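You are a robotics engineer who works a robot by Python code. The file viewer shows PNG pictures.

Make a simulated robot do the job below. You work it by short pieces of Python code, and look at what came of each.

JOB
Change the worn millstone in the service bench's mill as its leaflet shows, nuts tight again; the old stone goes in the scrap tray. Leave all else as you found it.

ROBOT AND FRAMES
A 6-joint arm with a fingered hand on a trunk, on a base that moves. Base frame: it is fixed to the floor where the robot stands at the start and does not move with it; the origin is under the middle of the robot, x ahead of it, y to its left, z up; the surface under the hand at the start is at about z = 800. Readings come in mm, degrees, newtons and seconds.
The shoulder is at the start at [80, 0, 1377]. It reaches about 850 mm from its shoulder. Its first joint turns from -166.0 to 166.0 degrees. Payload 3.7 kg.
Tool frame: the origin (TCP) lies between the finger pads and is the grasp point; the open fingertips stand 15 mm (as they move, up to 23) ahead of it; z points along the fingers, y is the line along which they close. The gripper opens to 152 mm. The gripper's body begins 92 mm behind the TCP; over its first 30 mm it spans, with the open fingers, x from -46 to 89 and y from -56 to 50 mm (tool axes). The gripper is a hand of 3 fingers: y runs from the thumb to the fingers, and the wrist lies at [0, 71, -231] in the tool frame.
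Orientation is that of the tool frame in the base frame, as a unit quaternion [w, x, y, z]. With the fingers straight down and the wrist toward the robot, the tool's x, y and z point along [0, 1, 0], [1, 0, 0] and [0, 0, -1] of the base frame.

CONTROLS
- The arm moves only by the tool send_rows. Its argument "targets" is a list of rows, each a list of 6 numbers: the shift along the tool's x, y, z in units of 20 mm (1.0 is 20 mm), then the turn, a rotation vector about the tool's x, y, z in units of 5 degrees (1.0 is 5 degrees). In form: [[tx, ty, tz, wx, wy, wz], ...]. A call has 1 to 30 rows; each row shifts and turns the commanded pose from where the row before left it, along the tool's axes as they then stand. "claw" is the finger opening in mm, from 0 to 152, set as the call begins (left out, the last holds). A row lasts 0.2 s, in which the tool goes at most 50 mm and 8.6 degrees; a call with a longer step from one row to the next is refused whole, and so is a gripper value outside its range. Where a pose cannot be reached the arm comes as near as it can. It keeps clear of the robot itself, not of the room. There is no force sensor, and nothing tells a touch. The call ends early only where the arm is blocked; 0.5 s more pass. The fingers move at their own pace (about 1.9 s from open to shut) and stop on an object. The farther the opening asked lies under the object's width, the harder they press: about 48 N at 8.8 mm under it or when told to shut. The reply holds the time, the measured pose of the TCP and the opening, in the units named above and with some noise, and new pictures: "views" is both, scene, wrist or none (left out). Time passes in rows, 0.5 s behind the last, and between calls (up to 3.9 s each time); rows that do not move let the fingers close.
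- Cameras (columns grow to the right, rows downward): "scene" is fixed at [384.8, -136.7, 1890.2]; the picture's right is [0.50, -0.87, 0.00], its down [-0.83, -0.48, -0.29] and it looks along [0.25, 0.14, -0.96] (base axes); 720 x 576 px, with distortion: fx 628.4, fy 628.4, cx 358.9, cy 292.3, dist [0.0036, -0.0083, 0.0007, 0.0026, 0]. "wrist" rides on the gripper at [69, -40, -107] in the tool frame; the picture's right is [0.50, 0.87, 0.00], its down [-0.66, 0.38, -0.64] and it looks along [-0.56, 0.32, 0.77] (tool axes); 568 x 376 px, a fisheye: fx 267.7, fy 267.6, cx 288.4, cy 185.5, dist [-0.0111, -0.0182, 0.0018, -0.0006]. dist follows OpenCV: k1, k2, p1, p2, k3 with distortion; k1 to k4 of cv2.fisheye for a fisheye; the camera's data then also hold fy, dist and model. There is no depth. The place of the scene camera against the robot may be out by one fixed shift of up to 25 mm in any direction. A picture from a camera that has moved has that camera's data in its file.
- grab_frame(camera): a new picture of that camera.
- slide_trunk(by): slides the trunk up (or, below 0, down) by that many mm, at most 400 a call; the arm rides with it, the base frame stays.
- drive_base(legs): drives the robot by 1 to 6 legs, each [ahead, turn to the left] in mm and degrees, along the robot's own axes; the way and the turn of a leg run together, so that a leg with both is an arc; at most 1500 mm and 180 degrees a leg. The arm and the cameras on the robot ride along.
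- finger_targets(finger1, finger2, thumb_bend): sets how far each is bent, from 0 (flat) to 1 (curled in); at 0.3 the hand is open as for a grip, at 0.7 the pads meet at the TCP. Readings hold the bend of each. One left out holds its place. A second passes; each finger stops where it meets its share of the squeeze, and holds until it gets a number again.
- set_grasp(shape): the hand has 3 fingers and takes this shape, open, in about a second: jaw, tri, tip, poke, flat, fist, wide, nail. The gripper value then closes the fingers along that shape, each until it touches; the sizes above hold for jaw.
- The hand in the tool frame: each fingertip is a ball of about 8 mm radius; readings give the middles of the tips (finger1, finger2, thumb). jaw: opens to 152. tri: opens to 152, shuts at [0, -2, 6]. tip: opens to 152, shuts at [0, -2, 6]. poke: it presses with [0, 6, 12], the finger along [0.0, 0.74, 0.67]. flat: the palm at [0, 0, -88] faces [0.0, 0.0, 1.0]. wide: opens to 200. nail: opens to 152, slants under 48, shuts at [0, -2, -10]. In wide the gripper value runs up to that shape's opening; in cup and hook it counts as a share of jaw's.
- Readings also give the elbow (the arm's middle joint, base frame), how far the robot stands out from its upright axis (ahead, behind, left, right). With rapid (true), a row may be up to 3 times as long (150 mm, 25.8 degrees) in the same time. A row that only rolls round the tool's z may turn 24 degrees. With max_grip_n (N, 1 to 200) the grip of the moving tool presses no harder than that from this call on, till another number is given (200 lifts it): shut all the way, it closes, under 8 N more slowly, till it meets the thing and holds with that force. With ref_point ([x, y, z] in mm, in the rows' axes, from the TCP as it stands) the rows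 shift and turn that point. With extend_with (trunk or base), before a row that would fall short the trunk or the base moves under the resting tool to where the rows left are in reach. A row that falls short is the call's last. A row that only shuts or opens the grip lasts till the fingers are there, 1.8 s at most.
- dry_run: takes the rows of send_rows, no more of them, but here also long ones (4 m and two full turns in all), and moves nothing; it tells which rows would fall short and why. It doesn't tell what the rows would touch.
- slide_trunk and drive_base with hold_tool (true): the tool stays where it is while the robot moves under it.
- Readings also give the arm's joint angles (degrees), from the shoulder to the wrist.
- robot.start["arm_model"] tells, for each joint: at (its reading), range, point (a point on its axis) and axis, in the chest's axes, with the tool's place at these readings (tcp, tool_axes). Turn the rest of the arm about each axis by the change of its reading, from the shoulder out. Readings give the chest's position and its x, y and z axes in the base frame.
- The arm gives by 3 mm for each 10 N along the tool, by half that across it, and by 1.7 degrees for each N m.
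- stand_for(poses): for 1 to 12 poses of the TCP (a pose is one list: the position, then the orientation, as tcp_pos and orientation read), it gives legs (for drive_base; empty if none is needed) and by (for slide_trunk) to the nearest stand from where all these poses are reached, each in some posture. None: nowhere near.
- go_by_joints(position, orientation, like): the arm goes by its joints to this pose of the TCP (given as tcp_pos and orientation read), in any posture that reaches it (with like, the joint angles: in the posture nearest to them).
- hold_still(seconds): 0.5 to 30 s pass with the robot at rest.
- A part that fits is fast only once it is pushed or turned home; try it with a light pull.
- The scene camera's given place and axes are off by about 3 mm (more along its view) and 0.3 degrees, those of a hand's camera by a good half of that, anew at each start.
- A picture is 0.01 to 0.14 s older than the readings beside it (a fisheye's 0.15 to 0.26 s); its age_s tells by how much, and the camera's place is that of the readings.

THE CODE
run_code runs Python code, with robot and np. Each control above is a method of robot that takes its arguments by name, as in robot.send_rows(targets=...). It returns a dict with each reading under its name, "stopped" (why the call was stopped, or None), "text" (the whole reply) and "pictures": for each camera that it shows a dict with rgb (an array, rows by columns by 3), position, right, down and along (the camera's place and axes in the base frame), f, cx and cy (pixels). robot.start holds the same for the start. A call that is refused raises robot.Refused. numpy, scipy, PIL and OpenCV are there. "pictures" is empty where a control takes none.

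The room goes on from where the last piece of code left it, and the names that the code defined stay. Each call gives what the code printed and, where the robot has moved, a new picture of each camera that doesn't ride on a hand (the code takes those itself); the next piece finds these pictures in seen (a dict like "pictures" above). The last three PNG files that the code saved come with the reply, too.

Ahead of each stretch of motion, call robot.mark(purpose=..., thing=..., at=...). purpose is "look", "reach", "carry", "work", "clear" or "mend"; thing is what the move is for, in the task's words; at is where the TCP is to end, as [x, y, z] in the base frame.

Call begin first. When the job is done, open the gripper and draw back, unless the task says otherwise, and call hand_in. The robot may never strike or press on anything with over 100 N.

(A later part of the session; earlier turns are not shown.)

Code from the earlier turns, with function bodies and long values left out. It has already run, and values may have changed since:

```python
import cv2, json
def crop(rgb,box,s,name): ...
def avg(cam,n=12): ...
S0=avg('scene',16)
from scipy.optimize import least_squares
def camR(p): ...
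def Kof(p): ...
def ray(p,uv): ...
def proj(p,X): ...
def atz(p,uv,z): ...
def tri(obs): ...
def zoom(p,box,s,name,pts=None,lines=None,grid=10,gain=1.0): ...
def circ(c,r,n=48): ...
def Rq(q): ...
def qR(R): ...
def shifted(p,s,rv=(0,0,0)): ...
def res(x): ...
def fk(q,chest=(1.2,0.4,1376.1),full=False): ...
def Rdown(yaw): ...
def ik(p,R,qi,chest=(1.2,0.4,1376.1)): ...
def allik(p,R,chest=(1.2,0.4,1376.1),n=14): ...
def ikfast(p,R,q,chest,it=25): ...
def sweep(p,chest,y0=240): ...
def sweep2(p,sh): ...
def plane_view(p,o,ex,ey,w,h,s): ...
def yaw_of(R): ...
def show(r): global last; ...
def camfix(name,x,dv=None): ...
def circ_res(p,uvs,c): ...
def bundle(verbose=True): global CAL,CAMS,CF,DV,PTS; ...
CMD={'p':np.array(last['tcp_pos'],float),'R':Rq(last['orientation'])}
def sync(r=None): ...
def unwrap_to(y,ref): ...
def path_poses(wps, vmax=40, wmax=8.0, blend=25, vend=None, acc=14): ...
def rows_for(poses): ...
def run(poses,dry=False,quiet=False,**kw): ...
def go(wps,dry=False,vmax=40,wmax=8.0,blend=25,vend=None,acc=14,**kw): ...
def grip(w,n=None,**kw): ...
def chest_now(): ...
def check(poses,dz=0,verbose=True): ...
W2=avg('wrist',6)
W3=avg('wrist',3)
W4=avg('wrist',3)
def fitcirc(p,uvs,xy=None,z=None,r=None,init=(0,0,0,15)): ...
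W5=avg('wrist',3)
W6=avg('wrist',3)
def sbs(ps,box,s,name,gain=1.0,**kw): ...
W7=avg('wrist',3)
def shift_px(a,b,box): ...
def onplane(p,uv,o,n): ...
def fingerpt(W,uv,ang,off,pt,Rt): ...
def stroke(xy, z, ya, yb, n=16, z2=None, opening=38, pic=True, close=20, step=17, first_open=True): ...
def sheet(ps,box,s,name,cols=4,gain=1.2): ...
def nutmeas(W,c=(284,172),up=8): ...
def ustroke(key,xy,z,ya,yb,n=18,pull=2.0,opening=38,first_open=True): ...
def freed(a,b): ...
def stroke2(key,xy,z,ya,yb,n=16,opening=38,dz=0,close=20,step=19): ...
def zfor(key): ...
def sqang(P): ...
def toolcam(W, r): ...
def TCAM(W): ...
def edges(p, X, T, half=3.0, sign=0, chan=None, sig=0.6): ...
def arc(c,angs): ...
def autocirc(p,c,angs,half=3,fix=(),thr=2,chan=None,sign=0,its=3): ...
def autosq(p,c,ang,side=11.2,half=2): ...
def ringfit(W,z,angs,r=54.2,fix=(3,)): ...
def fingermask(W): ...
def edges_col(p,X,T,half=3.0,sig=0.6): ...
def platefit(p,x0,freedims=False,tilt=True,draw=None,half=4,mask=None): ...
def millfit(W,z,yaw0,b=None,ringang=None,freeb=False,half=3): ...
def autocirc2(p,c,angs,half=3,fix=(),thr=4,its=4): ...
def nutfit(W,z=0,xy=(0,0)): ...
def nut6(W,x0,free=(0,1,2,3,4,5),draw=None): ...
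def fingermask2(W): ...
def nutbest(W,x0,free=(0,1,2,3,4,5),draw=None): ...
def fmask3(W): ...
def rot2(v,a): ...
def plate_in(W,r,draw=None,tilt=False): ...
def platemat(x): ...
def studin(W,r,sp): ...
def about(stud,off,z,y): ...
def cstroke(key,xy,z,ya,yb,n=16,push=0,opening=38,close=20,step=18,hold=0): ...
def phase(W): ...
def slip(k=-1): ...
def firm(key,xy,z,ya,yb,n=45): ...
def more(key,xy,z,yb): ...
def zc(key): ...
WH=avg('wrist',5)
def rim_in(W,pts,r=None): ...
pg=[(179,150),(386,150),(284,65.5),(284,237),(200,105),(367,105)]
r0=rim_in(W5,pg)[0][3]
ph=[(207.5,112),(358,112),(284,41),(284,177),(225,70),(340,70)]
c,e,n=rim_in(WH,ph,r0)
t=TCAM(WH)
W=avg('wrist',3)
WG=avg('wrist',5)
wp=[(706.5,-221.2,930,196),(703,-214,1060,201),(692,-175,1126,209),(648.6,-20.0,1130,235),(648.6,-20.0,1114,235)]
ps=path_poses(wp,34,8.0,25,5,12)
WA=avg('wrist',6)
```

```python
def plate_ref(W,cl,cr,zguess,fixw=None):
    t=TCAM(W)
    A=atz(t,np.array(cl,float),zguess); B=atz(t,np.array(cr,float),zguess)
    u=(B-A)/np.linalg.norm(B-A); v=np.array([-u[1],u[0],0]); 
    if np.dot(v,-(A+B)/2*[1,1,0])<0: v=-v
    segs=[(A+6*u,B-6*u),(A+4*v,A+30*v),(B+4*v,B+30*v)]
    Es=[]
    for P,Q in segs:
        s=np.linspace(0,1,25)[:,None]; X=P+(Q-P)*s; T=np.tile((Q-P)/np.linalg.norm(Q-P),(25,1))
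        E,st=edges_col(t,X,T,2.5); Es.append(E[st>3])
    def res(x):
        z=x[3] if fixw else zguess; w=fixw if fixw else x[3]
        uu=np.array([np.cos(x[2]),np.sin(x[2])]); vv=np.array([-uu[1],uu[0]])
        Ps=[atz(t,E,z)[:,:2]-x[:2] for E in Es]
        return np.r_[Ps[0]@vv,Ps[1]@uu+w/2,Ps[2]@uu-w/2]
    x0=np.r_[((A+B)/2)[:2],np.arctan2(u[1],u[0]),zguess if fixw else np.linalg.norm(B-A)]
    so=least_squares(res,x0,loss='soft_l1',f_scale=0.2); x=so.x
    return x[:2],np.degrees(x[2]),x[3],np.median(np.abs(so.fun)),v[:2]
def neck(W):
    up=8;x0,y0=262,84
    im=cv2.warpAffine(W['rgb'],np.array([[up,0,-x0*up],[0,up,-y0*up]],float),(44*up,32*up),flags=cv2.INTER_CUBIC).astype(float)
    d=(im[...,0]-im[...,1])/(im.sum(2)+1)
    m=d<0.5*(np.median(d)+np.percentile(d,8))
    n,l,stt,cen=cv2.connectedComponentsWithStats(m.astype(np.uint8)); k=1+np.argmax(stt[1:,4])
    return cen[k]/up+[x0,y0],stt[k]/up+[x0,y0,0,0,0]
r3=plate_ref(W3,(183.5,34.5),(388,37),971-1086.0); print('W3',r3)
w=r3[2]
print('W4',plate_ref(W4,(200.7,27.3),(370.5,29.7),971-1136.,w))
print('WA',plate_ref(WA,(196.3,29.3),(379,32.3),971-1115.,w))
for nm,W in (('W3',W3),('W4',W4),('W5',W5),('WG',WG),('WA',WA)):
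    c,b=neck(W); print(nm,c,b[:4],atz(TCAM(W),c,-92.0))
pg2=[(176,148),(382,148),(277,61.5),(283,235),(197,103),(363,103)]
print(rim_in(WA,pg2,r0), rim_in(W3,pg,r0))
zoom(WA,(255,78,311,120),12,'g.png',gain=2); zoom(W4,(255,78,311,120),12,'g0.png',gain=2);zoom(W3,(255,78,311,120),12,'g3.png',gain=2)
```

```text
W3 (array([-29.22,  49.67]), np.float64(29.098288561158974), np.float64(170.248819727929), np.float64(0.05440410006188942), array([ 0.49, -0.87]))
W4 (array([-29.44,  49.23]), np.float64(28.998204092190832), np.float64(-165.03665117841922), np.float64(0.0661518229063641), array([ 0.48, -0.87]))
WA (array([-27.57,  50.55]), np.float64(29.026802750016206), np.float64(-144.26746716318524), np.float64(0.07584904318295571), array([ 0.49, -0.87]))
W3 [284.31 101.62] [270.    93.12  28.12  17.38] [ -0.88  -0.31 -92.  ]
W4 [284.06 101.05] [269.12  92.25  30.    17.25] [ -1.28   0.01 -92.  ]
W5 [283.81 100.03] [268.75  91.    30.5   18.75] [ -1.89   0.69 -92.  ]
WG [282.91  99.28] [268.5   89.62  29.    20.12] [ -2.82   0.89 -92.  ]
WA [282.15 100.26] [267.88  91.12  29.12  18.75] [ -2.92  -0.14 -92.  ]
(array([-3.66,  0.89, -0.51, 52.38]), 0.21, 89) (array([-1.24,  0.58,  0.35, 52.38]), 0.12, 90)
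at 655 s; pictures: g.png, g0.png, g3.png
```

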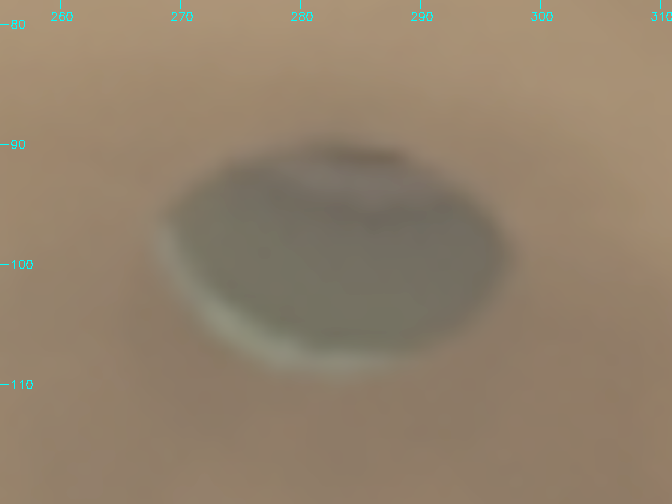

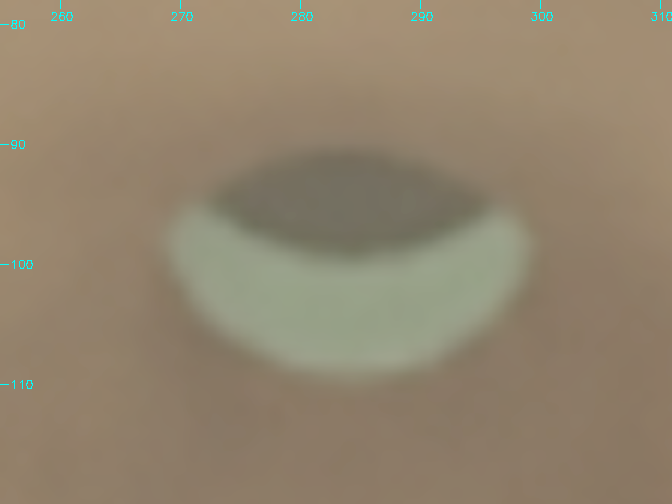

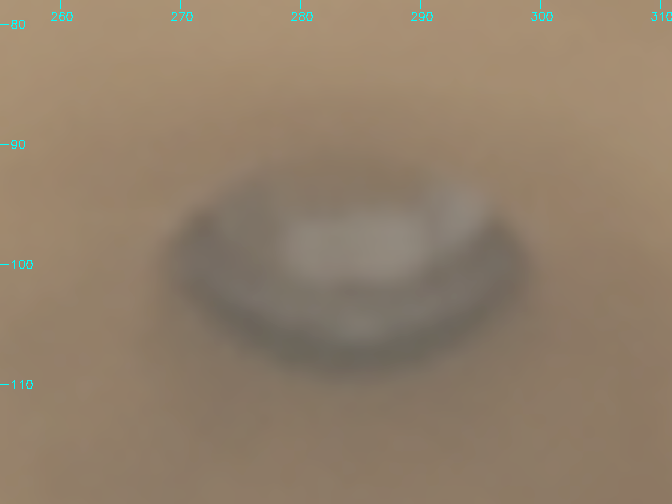

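```python
xy=np.array([648.6,-20.0])+rot2(np.array([2.9,1.0]),235); print(xy)
run([(np.r_[xy+[0.2,0.6],1110.5],235.),(np.r_[xy,1107],235.),(np.r_[xy,1104],235.),(np.r_[xy,1101],235.),(np.r_[xy,1098.5],235.)])
WB=avg('wrist',6)
print(plate_ref(WB,(190,32),(385,35),971-1099.5,w)); print(rim_in(WB,pg2,r0)); print(neck(WB))
zoom(WB,(140,10,430,270),3,'g.png'); zoom(WB,(255,78,311,120),12,'g0.png',gain=2)
```

```text
[647.76 -22.95]
t 656.6 pos [647.9, -21.7, 1100.6] yaw 234.8 zaxis [ 0. -0.] w 103.8 stop None | j [-38.0, 31.0, 0.0, 97.1, 32.1, -100.1, 139.6] chestz 1470.5
   tips [[51.6, 30.3, 5.3], [-51.4, 29.3, 6.3], [0.0, -64.2, 7.2]] [0.43, 0.43, 0.43]
   rows 5 err [0.14 1.25 2.1 ] rot [ 0.    0.   -0.17]
(array([133.71, 166.08]), np.float64(29.074201483868215), np.float64(105.72702430026739), np.float64(5.119633600513293e-10), array([ 0.49, -0.87]))
(array([-3.69,  0.89, -0.5 , 52.38]), 0.2, 87)
(array([282.74,  99.88]), array([ 268.88,   91.5 ,   27.88,   17.5 , 2791.62]))
at 657 s; pictures: scene, g.png, g0.png
```

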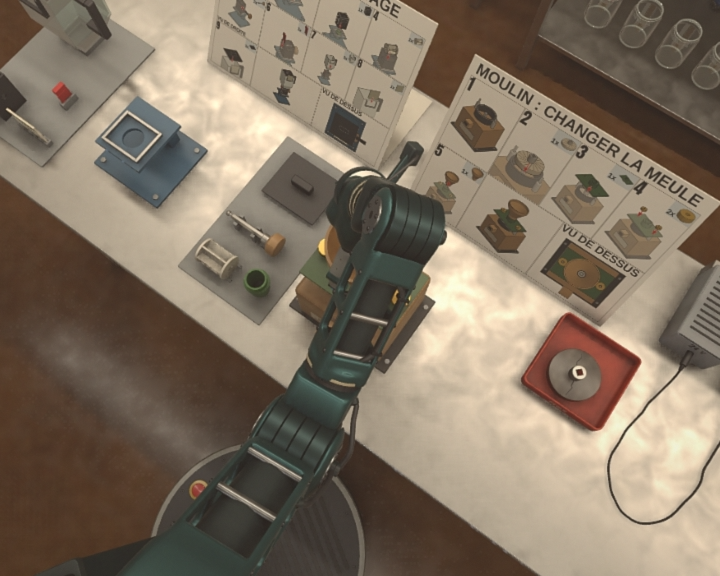

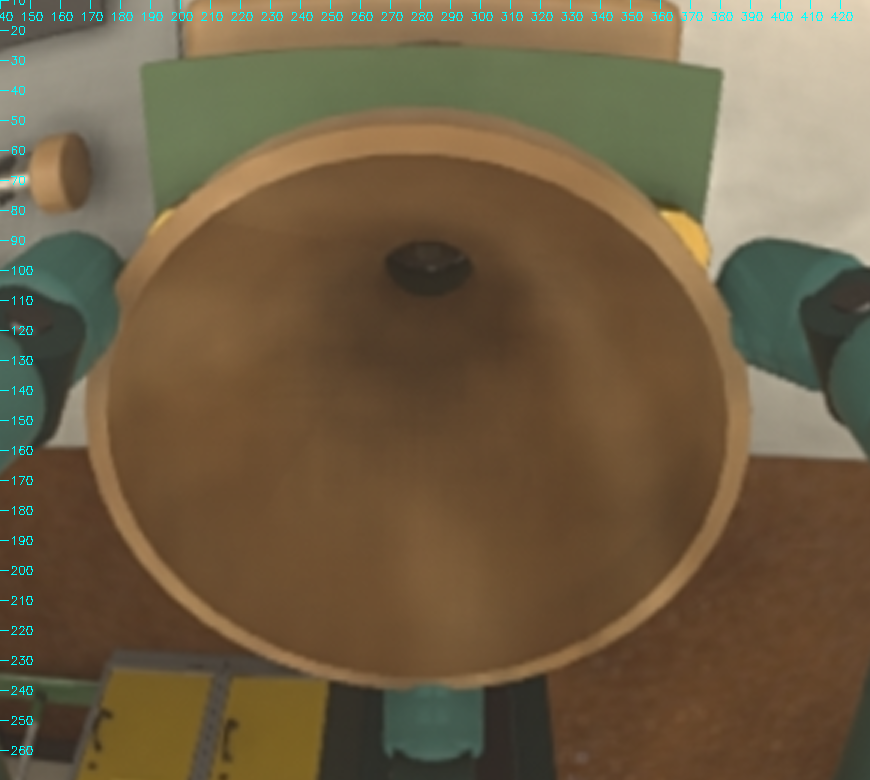

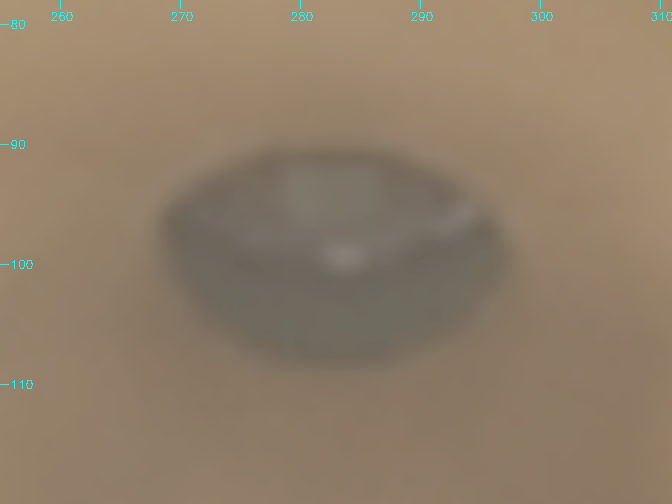

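```python
print(plate_ref(WB,(187,31.5),(380,34),971-1099.5,w))
xy2=xy+rot2(np.array([0.5,-0.1]),235)
run([(np.r_[xy,1094],235.),(np.r_[xy2,1090],235.),(np.r_[xy2,1087],235.),(np.r_[xy2,1085],235.),(np.r_[xy2,1083.5],235.)])
WC=avg('wrist',6)
print(plate_ref(WC,(181,33.5),(386,36),971-1086,w)); print(rim_in(WC,pg2,r0)); print(neck(WC))
zoom(WC,(140,10,430,270),3,'g.png'); zoom(W3,(140,10,430,270),3,'g0.png')
```

```text
(array([-31.13,  49.31]), np.float64(29.102893689892372), np.float64(-129.3061918233633), np.float64(0.056650677305881914), array([ 0.48, -0.88]))
t 658.1 pos [646.8, -23.3, 1086.1] yaw 234.8 zaxis [0.36 0.37] w 103.7 stop None | j [-37.8, 29.6, 0.0, 96.3, 32.2, -98.0, 138.2] chestz 1470.6
   tips [[51.6, 30.3, 5.3], [-51.4, 29.3, 6.3], [0.0, -64.2, 7.2]] [0.43, 0.43, 0.42]
   rows 5 err [-0.59  0.    2.6 ] rot [ 0.37 -0.36 -0.17]
(array([-30.58,  49.51]), np.float64(29.03983355722901), np.float64(-116.13657107344304), np.float64(0.05850933392005686), array([ 0.48, -0.88]))
(array([-3.86,  0.86, -0.23, 52.38]), 0.1, 86)
(array([282.17, 100.64]), array([ 267.88,   92.38,   27.5 ,   16.88, 2627.75]))
at 658 s; pictures: scene, g.png, g0.png
```

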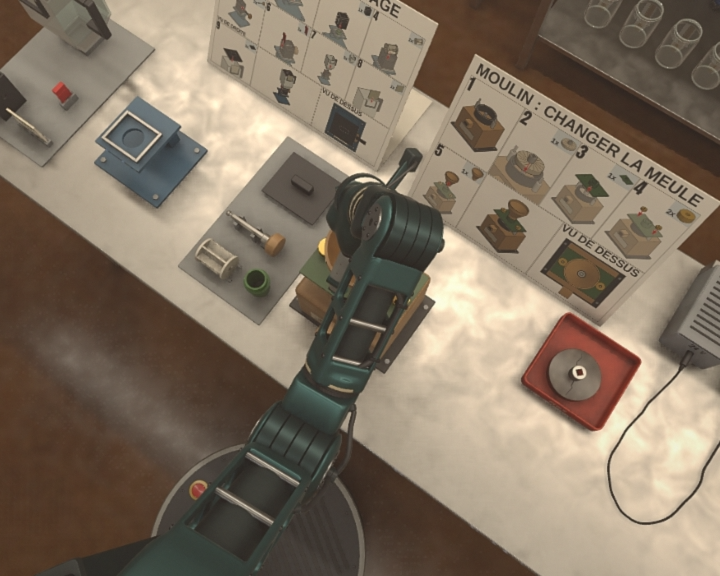

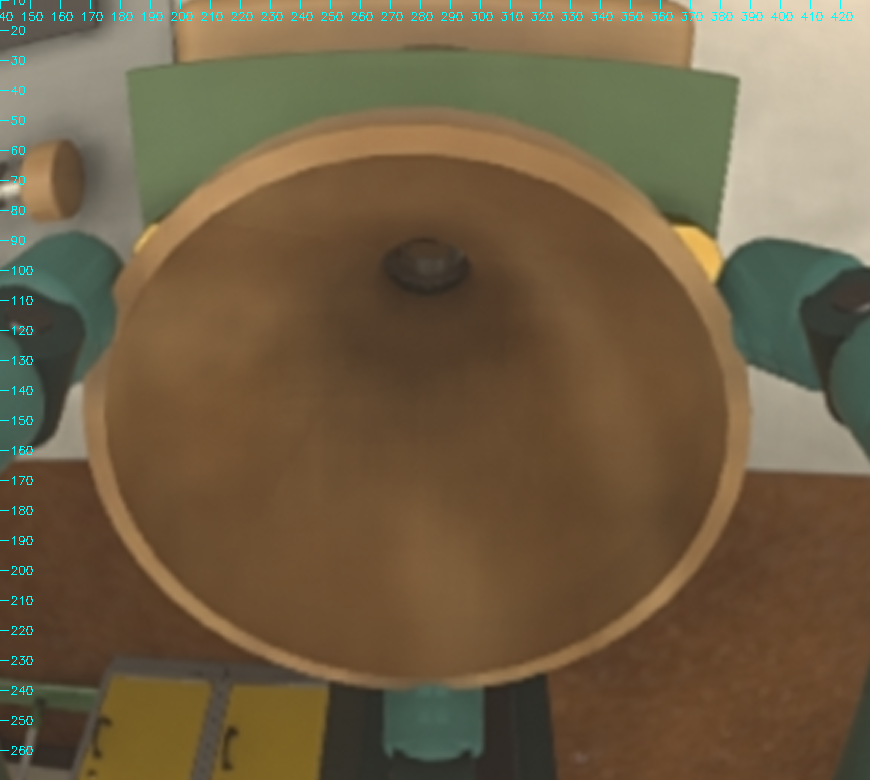

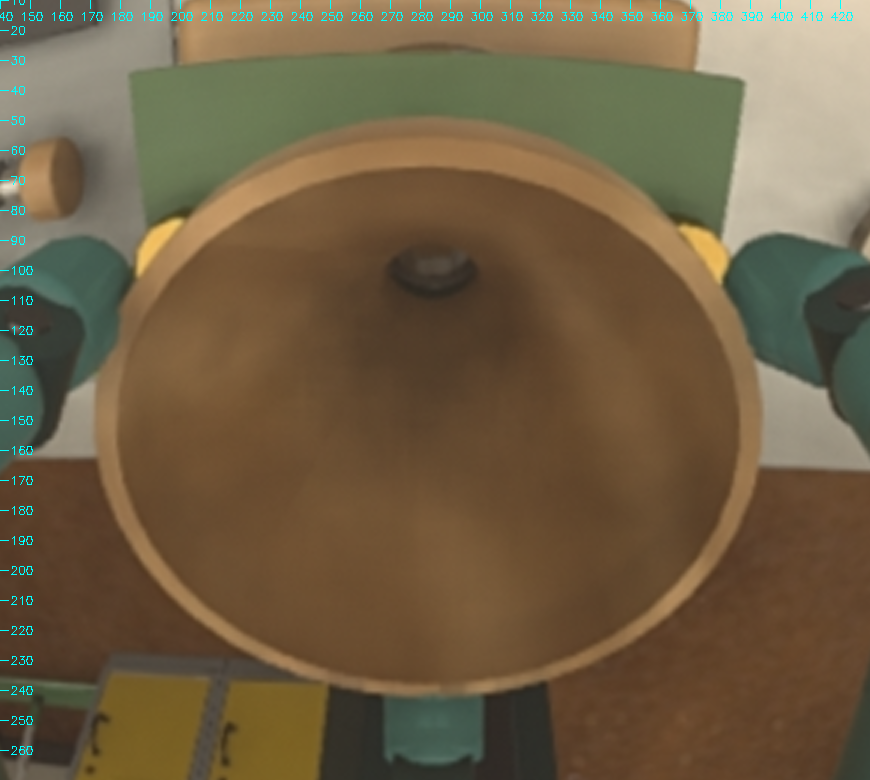

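```python
xy3=xy2+rot2(np.array([0.6,-0.2]),235)
run([(np.r_[xy3,1082],235.),(np.r_[xy3,1081],235.)])
WD=avg('wrist',6)
a=plate_ref(WD,(181,33.5),(386,36),971-1086,w); b=rim_in(WD,pg2,r0); print(a,b,'rim over plate',b[0][2]-a[2])
```

```text
t 659.0 pos [646.8, -23.4, 1085.6] yaw 234.8 zaxis [0.47 0.33] w 103.3 stop None | j [-37.8, 29.7, 0.0, 96.1, 32.2, -97.9, 138.0] chestz 1472.3
   tips [[51.6, 30.3, 5.3], [-51.4, 29.3, 6.3], [0.0, -64.2, 7.2]] [0.43, 0.43, 0.42]
   rows 2 err [-0.08  0.28  4.6 ] rot [ 0.33 -0.47 -0.17]
(array([-30.59,  49.47]), np.float64(29.002115883409147), np.float64(-115.71916699814606), np.float64(0.04978346777973286), array([ 0.48, -0.88])) (array([-3.96,  0.85,  0.2 , 52.38]), 0.1, 88) rim over plate 115.92373378796138
at 659 s; pictures: scene
```

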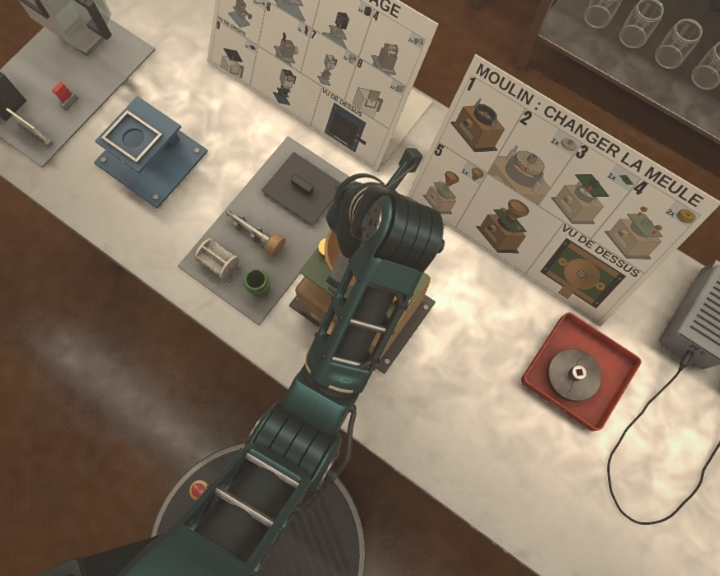

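```python
robot.mark(purpose="clear",thing="hopper, seated in the mill",at=[500,-170,1136])
run([(np.r_[xy3,1083.5],235.)]*3+[(np.r_[xy3,z],235.) for z in (1087,1097,1114,1130,1136)],claw=130)
WE=avg('wrist',6)
a=plate_ref(WE,(198,27),(367,29.5),971-1138,w); 
phh=[(204,117),(360,117),(283,43),(283,184),(223,73),(341,73)]
b=rim_in(WE,phh,r0); print(a,b,'rim over plate',b[0][2]-a[2], b[0][:2]-a[0])
zoom(WE,(140,10,430,270),3,'g.png'); zoom(W2,(140,10,430,270),3,'g0.png')
run(path_poses([(500,-170,1136,215)],40,8.0,25,None,14),dry=True)
```

```text
t 661.0 pos [646.0, -21.7, 1137.9] yaw 234.8 zaxis [0.14 0.07] w 129.4 stop None | j [-38.0, 34.3, 0.0, 100.4, 32.9, -105.7, 143.2] chestz 1470.4
   tips [[62.9, 36.9, 6.3], [-62.6, 35.8, 6.3], [-0.1, -72.8, 6.2]] [0.36, 0.36, 0.36]
   rows 8 err [-0.88  1.98  1.9 ] rot [ 0.07 -0.14 -0.17]
(array([-32.5 ,  49.61]), np.float64(29.11117093366491), np.float64(-165.00734785502723), np.float64(0.06017896788404187), array([ 0.48, -0.88])) (array([ -5.03,   0.8 , -49.12,  52.38]), 0.1, 90) rim over plate 115.88732406759698 [ 27.48 -48.81]
8 would fall short: row 5, 6, 7 (row 5: joint 5 at its end (1 is at the shoulder); short by 9.0 mm and 1.0 degrees; no clear posture reaches the last pose from here; it does with the base -100.0 mm ahead and 0.0 to the left; it does with the tool turned by [9.0, -12.0, 0.0] degrees about the base axes; with extend_with the robot looks for a place from which the rows are in reach)
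fingertips at the last pose, as now bent (base frame): [[505.0, -242.0, 1131.0], [434.0, -138.0, 1131.0], [559.0, -128.0, 1131.0]]
at 661 s; pictures: scene, g.png, g0.png
```

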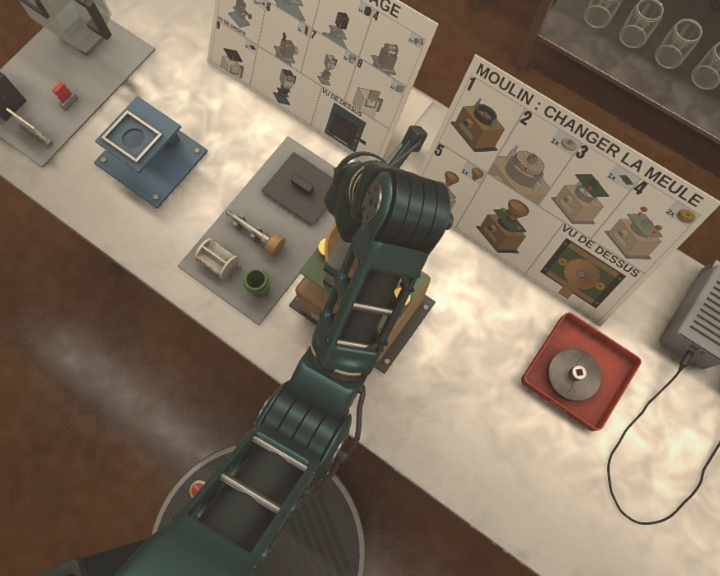

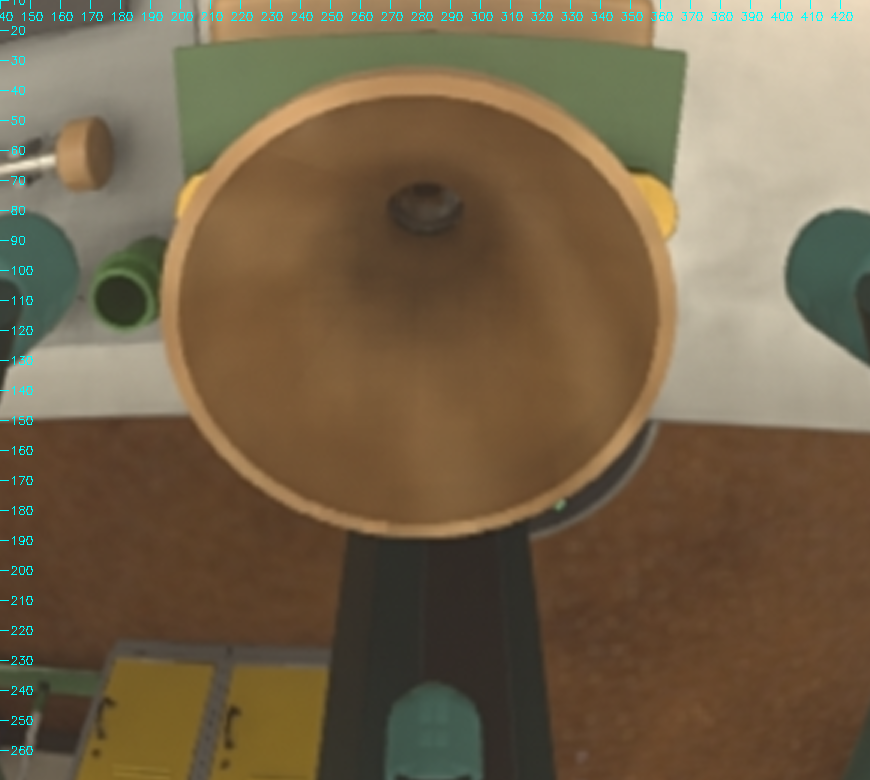

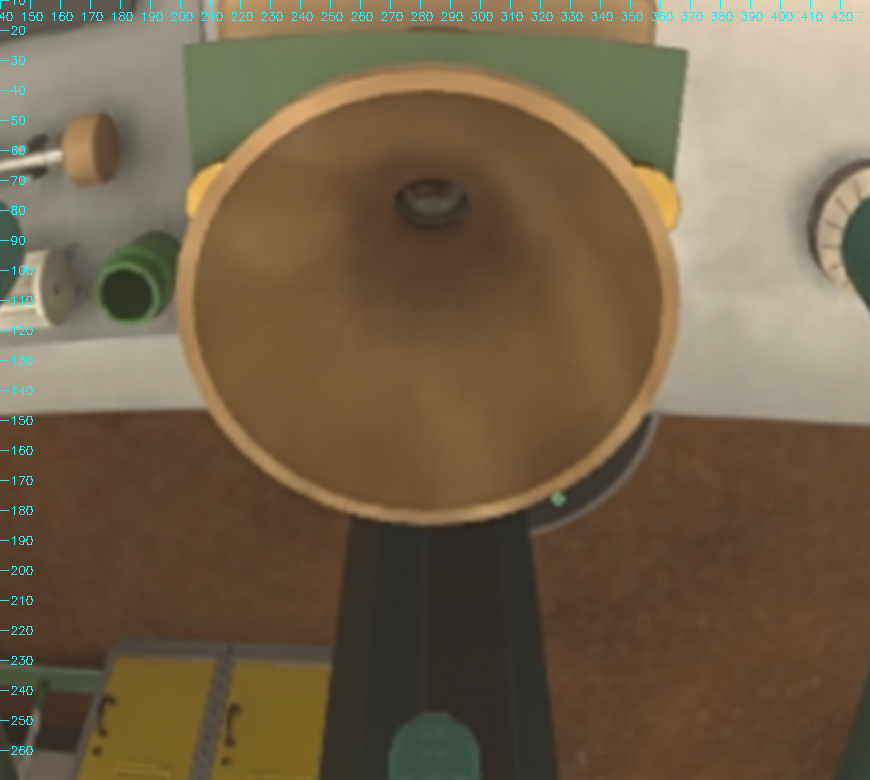

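```python
a=plate_ref(W2,(201.3,25),(369,26.7),971-1140,w); b=rim_in(W2,[(204.5,113),(360.5,113),(283,40),(283,180),(225,70),(341,70)],r0)
print('start: rim over plate',b[0][2]-a[2], b[0][:2]-a[0])
for wp in ([(610,-140,1132,222),(560,-270,1090,205)],[(600,-140,1132,222),(520,-250,1070,205)],[(630,-150,1132,222),(600,-290,1110,205)]):
    print(wp); run(path_poses(wp,40,8.0,25,None,14),dry=True)
```

```text
start: rim over plate 115.58536428123998 [ 27.95 -48.84]
[(610, -140, 1132, 222), (560, -270, 1090, 205)]
9 every row is in reach
fingertips at the last pose, as now bent (base frame): [[552.0, -342.0, 1085.0], [500.0, -227.0, 1085.0], [625.0, -239.0, 1085.0]]
[(600, -140, 1132, 222), (520, -250, 1070, 205)]
9 every row is in reach
fingertips at the last pose, as now bent (base frame): [[512.0, -322.0, 1065.0], [460.0, -207.0, 1065.0], [585.0, -219.0, 1065.0]]
[(630, -150, 1132, 222), (600, -290, 1110, 205)]
9 every row is in reach
fingertips at the last pose, as now bent (base frame): [[592.0, -362.0, 1105.0], [540.0, -248.0, 1105.0], [665.0, -259.0, 1105.0]]
at 661 s; pictures: scene
```

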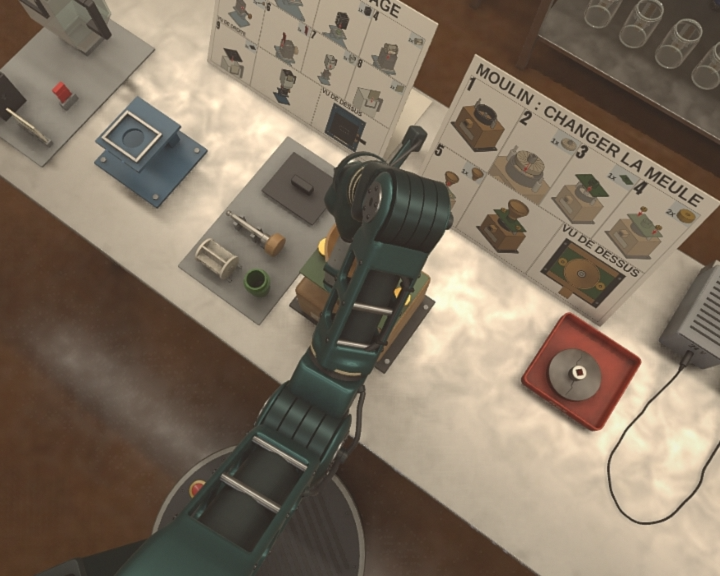

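```python
robot.mark(purpose="clear",thing="the mill, reassembled",at=[560,-270,1090])
go([(610,-140,1132,222),(560,-270,1090,205)],vmax=40,vend=8)
SF=avg('scene',6); WF=avg('wrist',4)
zoom(SF,(160,110,660,450),2,'f.png'); zoom(S0,(160,110,660,450),2,'f0.png')
d=np.abs(cv2.GaussianBlur(SF['rgb'].astype(float),(0,0),1)-cv2.GaussianBlur(S0['rgb'].astype(float),(0,0),1)).max(2)
from PIL import Image
Image.fromarray(np.clip(d*4,0,255).astype(np.uint8)).resize((1080,864)).save('d.png')
```

```text
t 663.2 pos [559.5, -269.2, 1090.4] yaw 204.8 zaxis [-0.29  0.19] w 129.4 stop None | j [-3.8, 23.8, 0.0, 108.3, 34.5, -105.4, 139.2] chestz 1470.4
   tips [[62.9, 36.9, 6.3], [-62.6, 35.8, 6.3], [-0.1, -72.8, 6.2]] [0.36, 0.36, 0.36]
   rows 9 err [-0.5  0.8  0.4] rot [ 0.18  0.29 -0.25]
at 663 s; pictures: scene, f.png, f0.png, d.png
```

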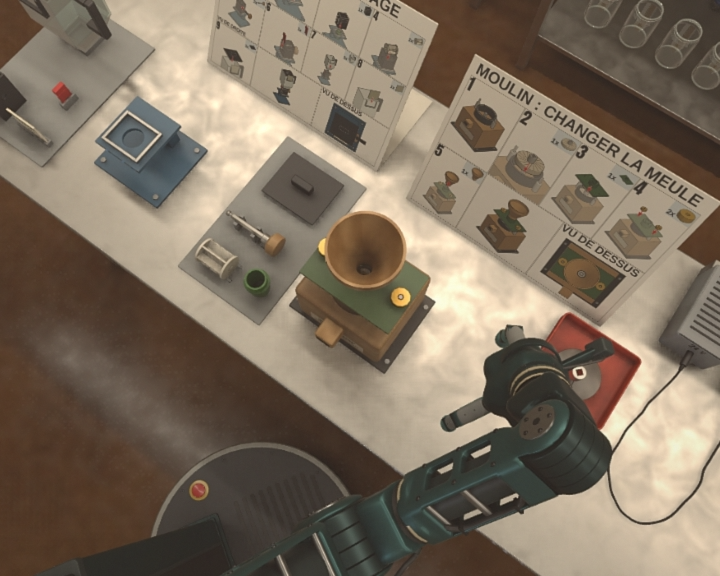

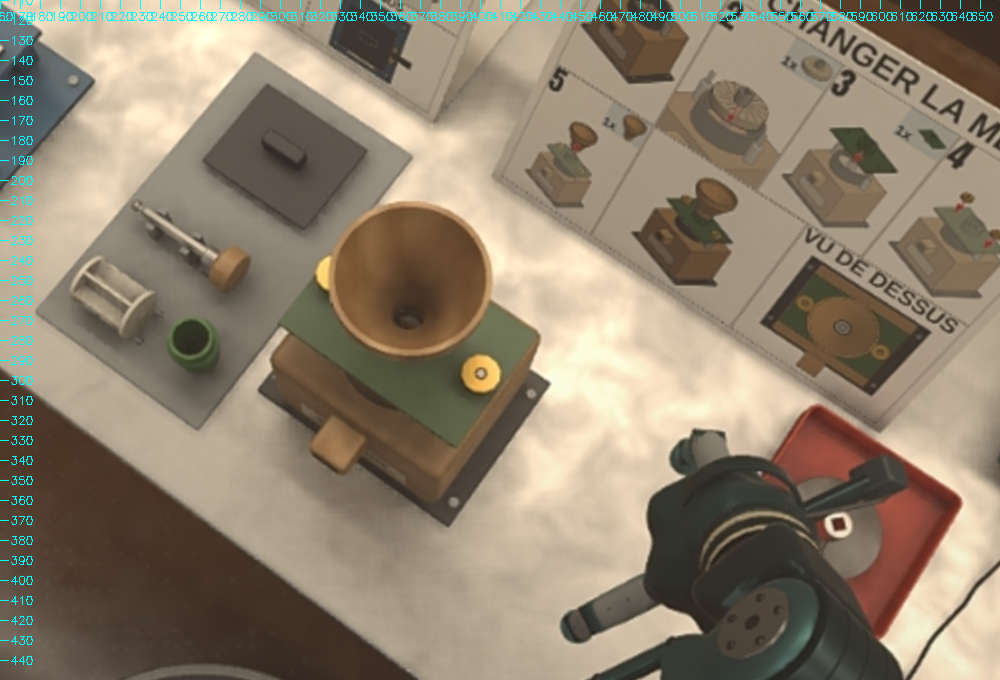

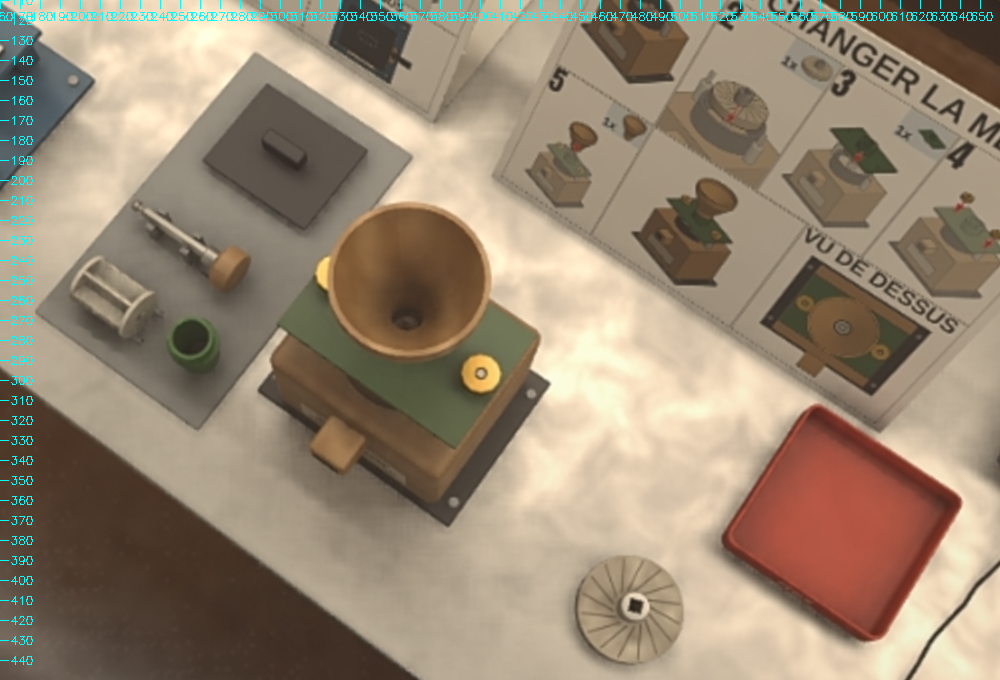

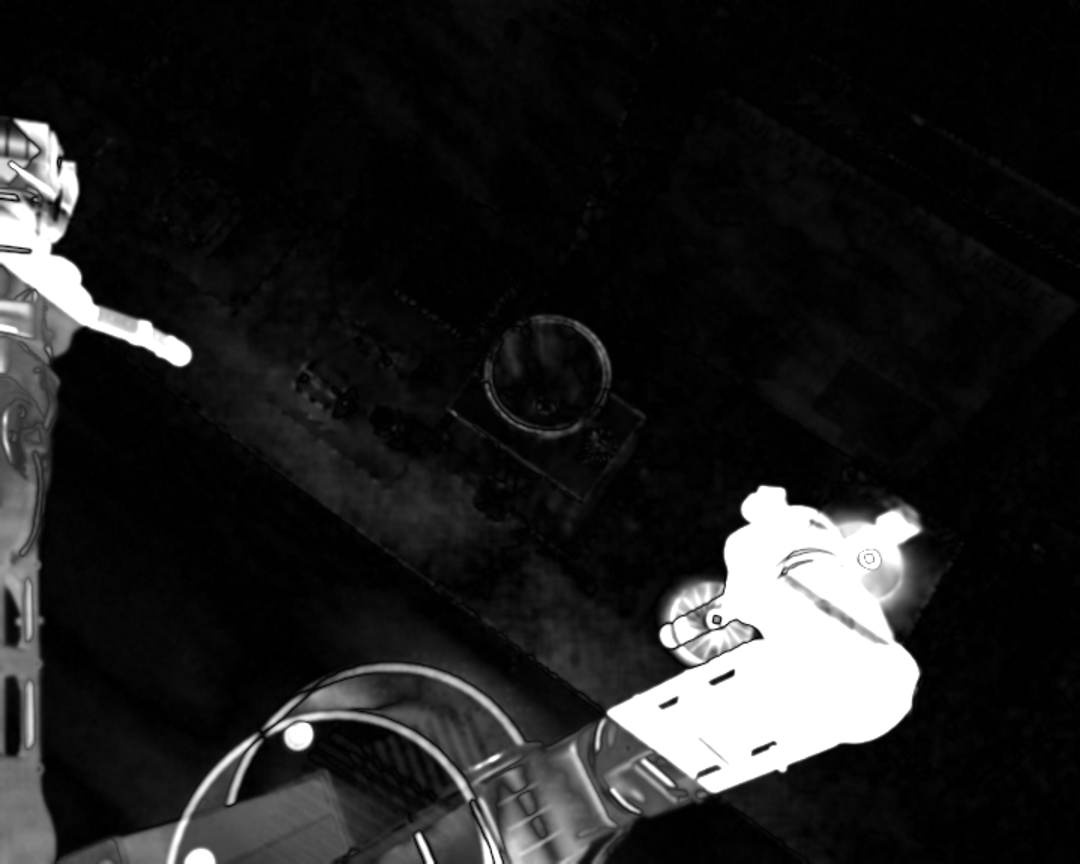

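Request:
hand_in()

```text
Handed in.
```

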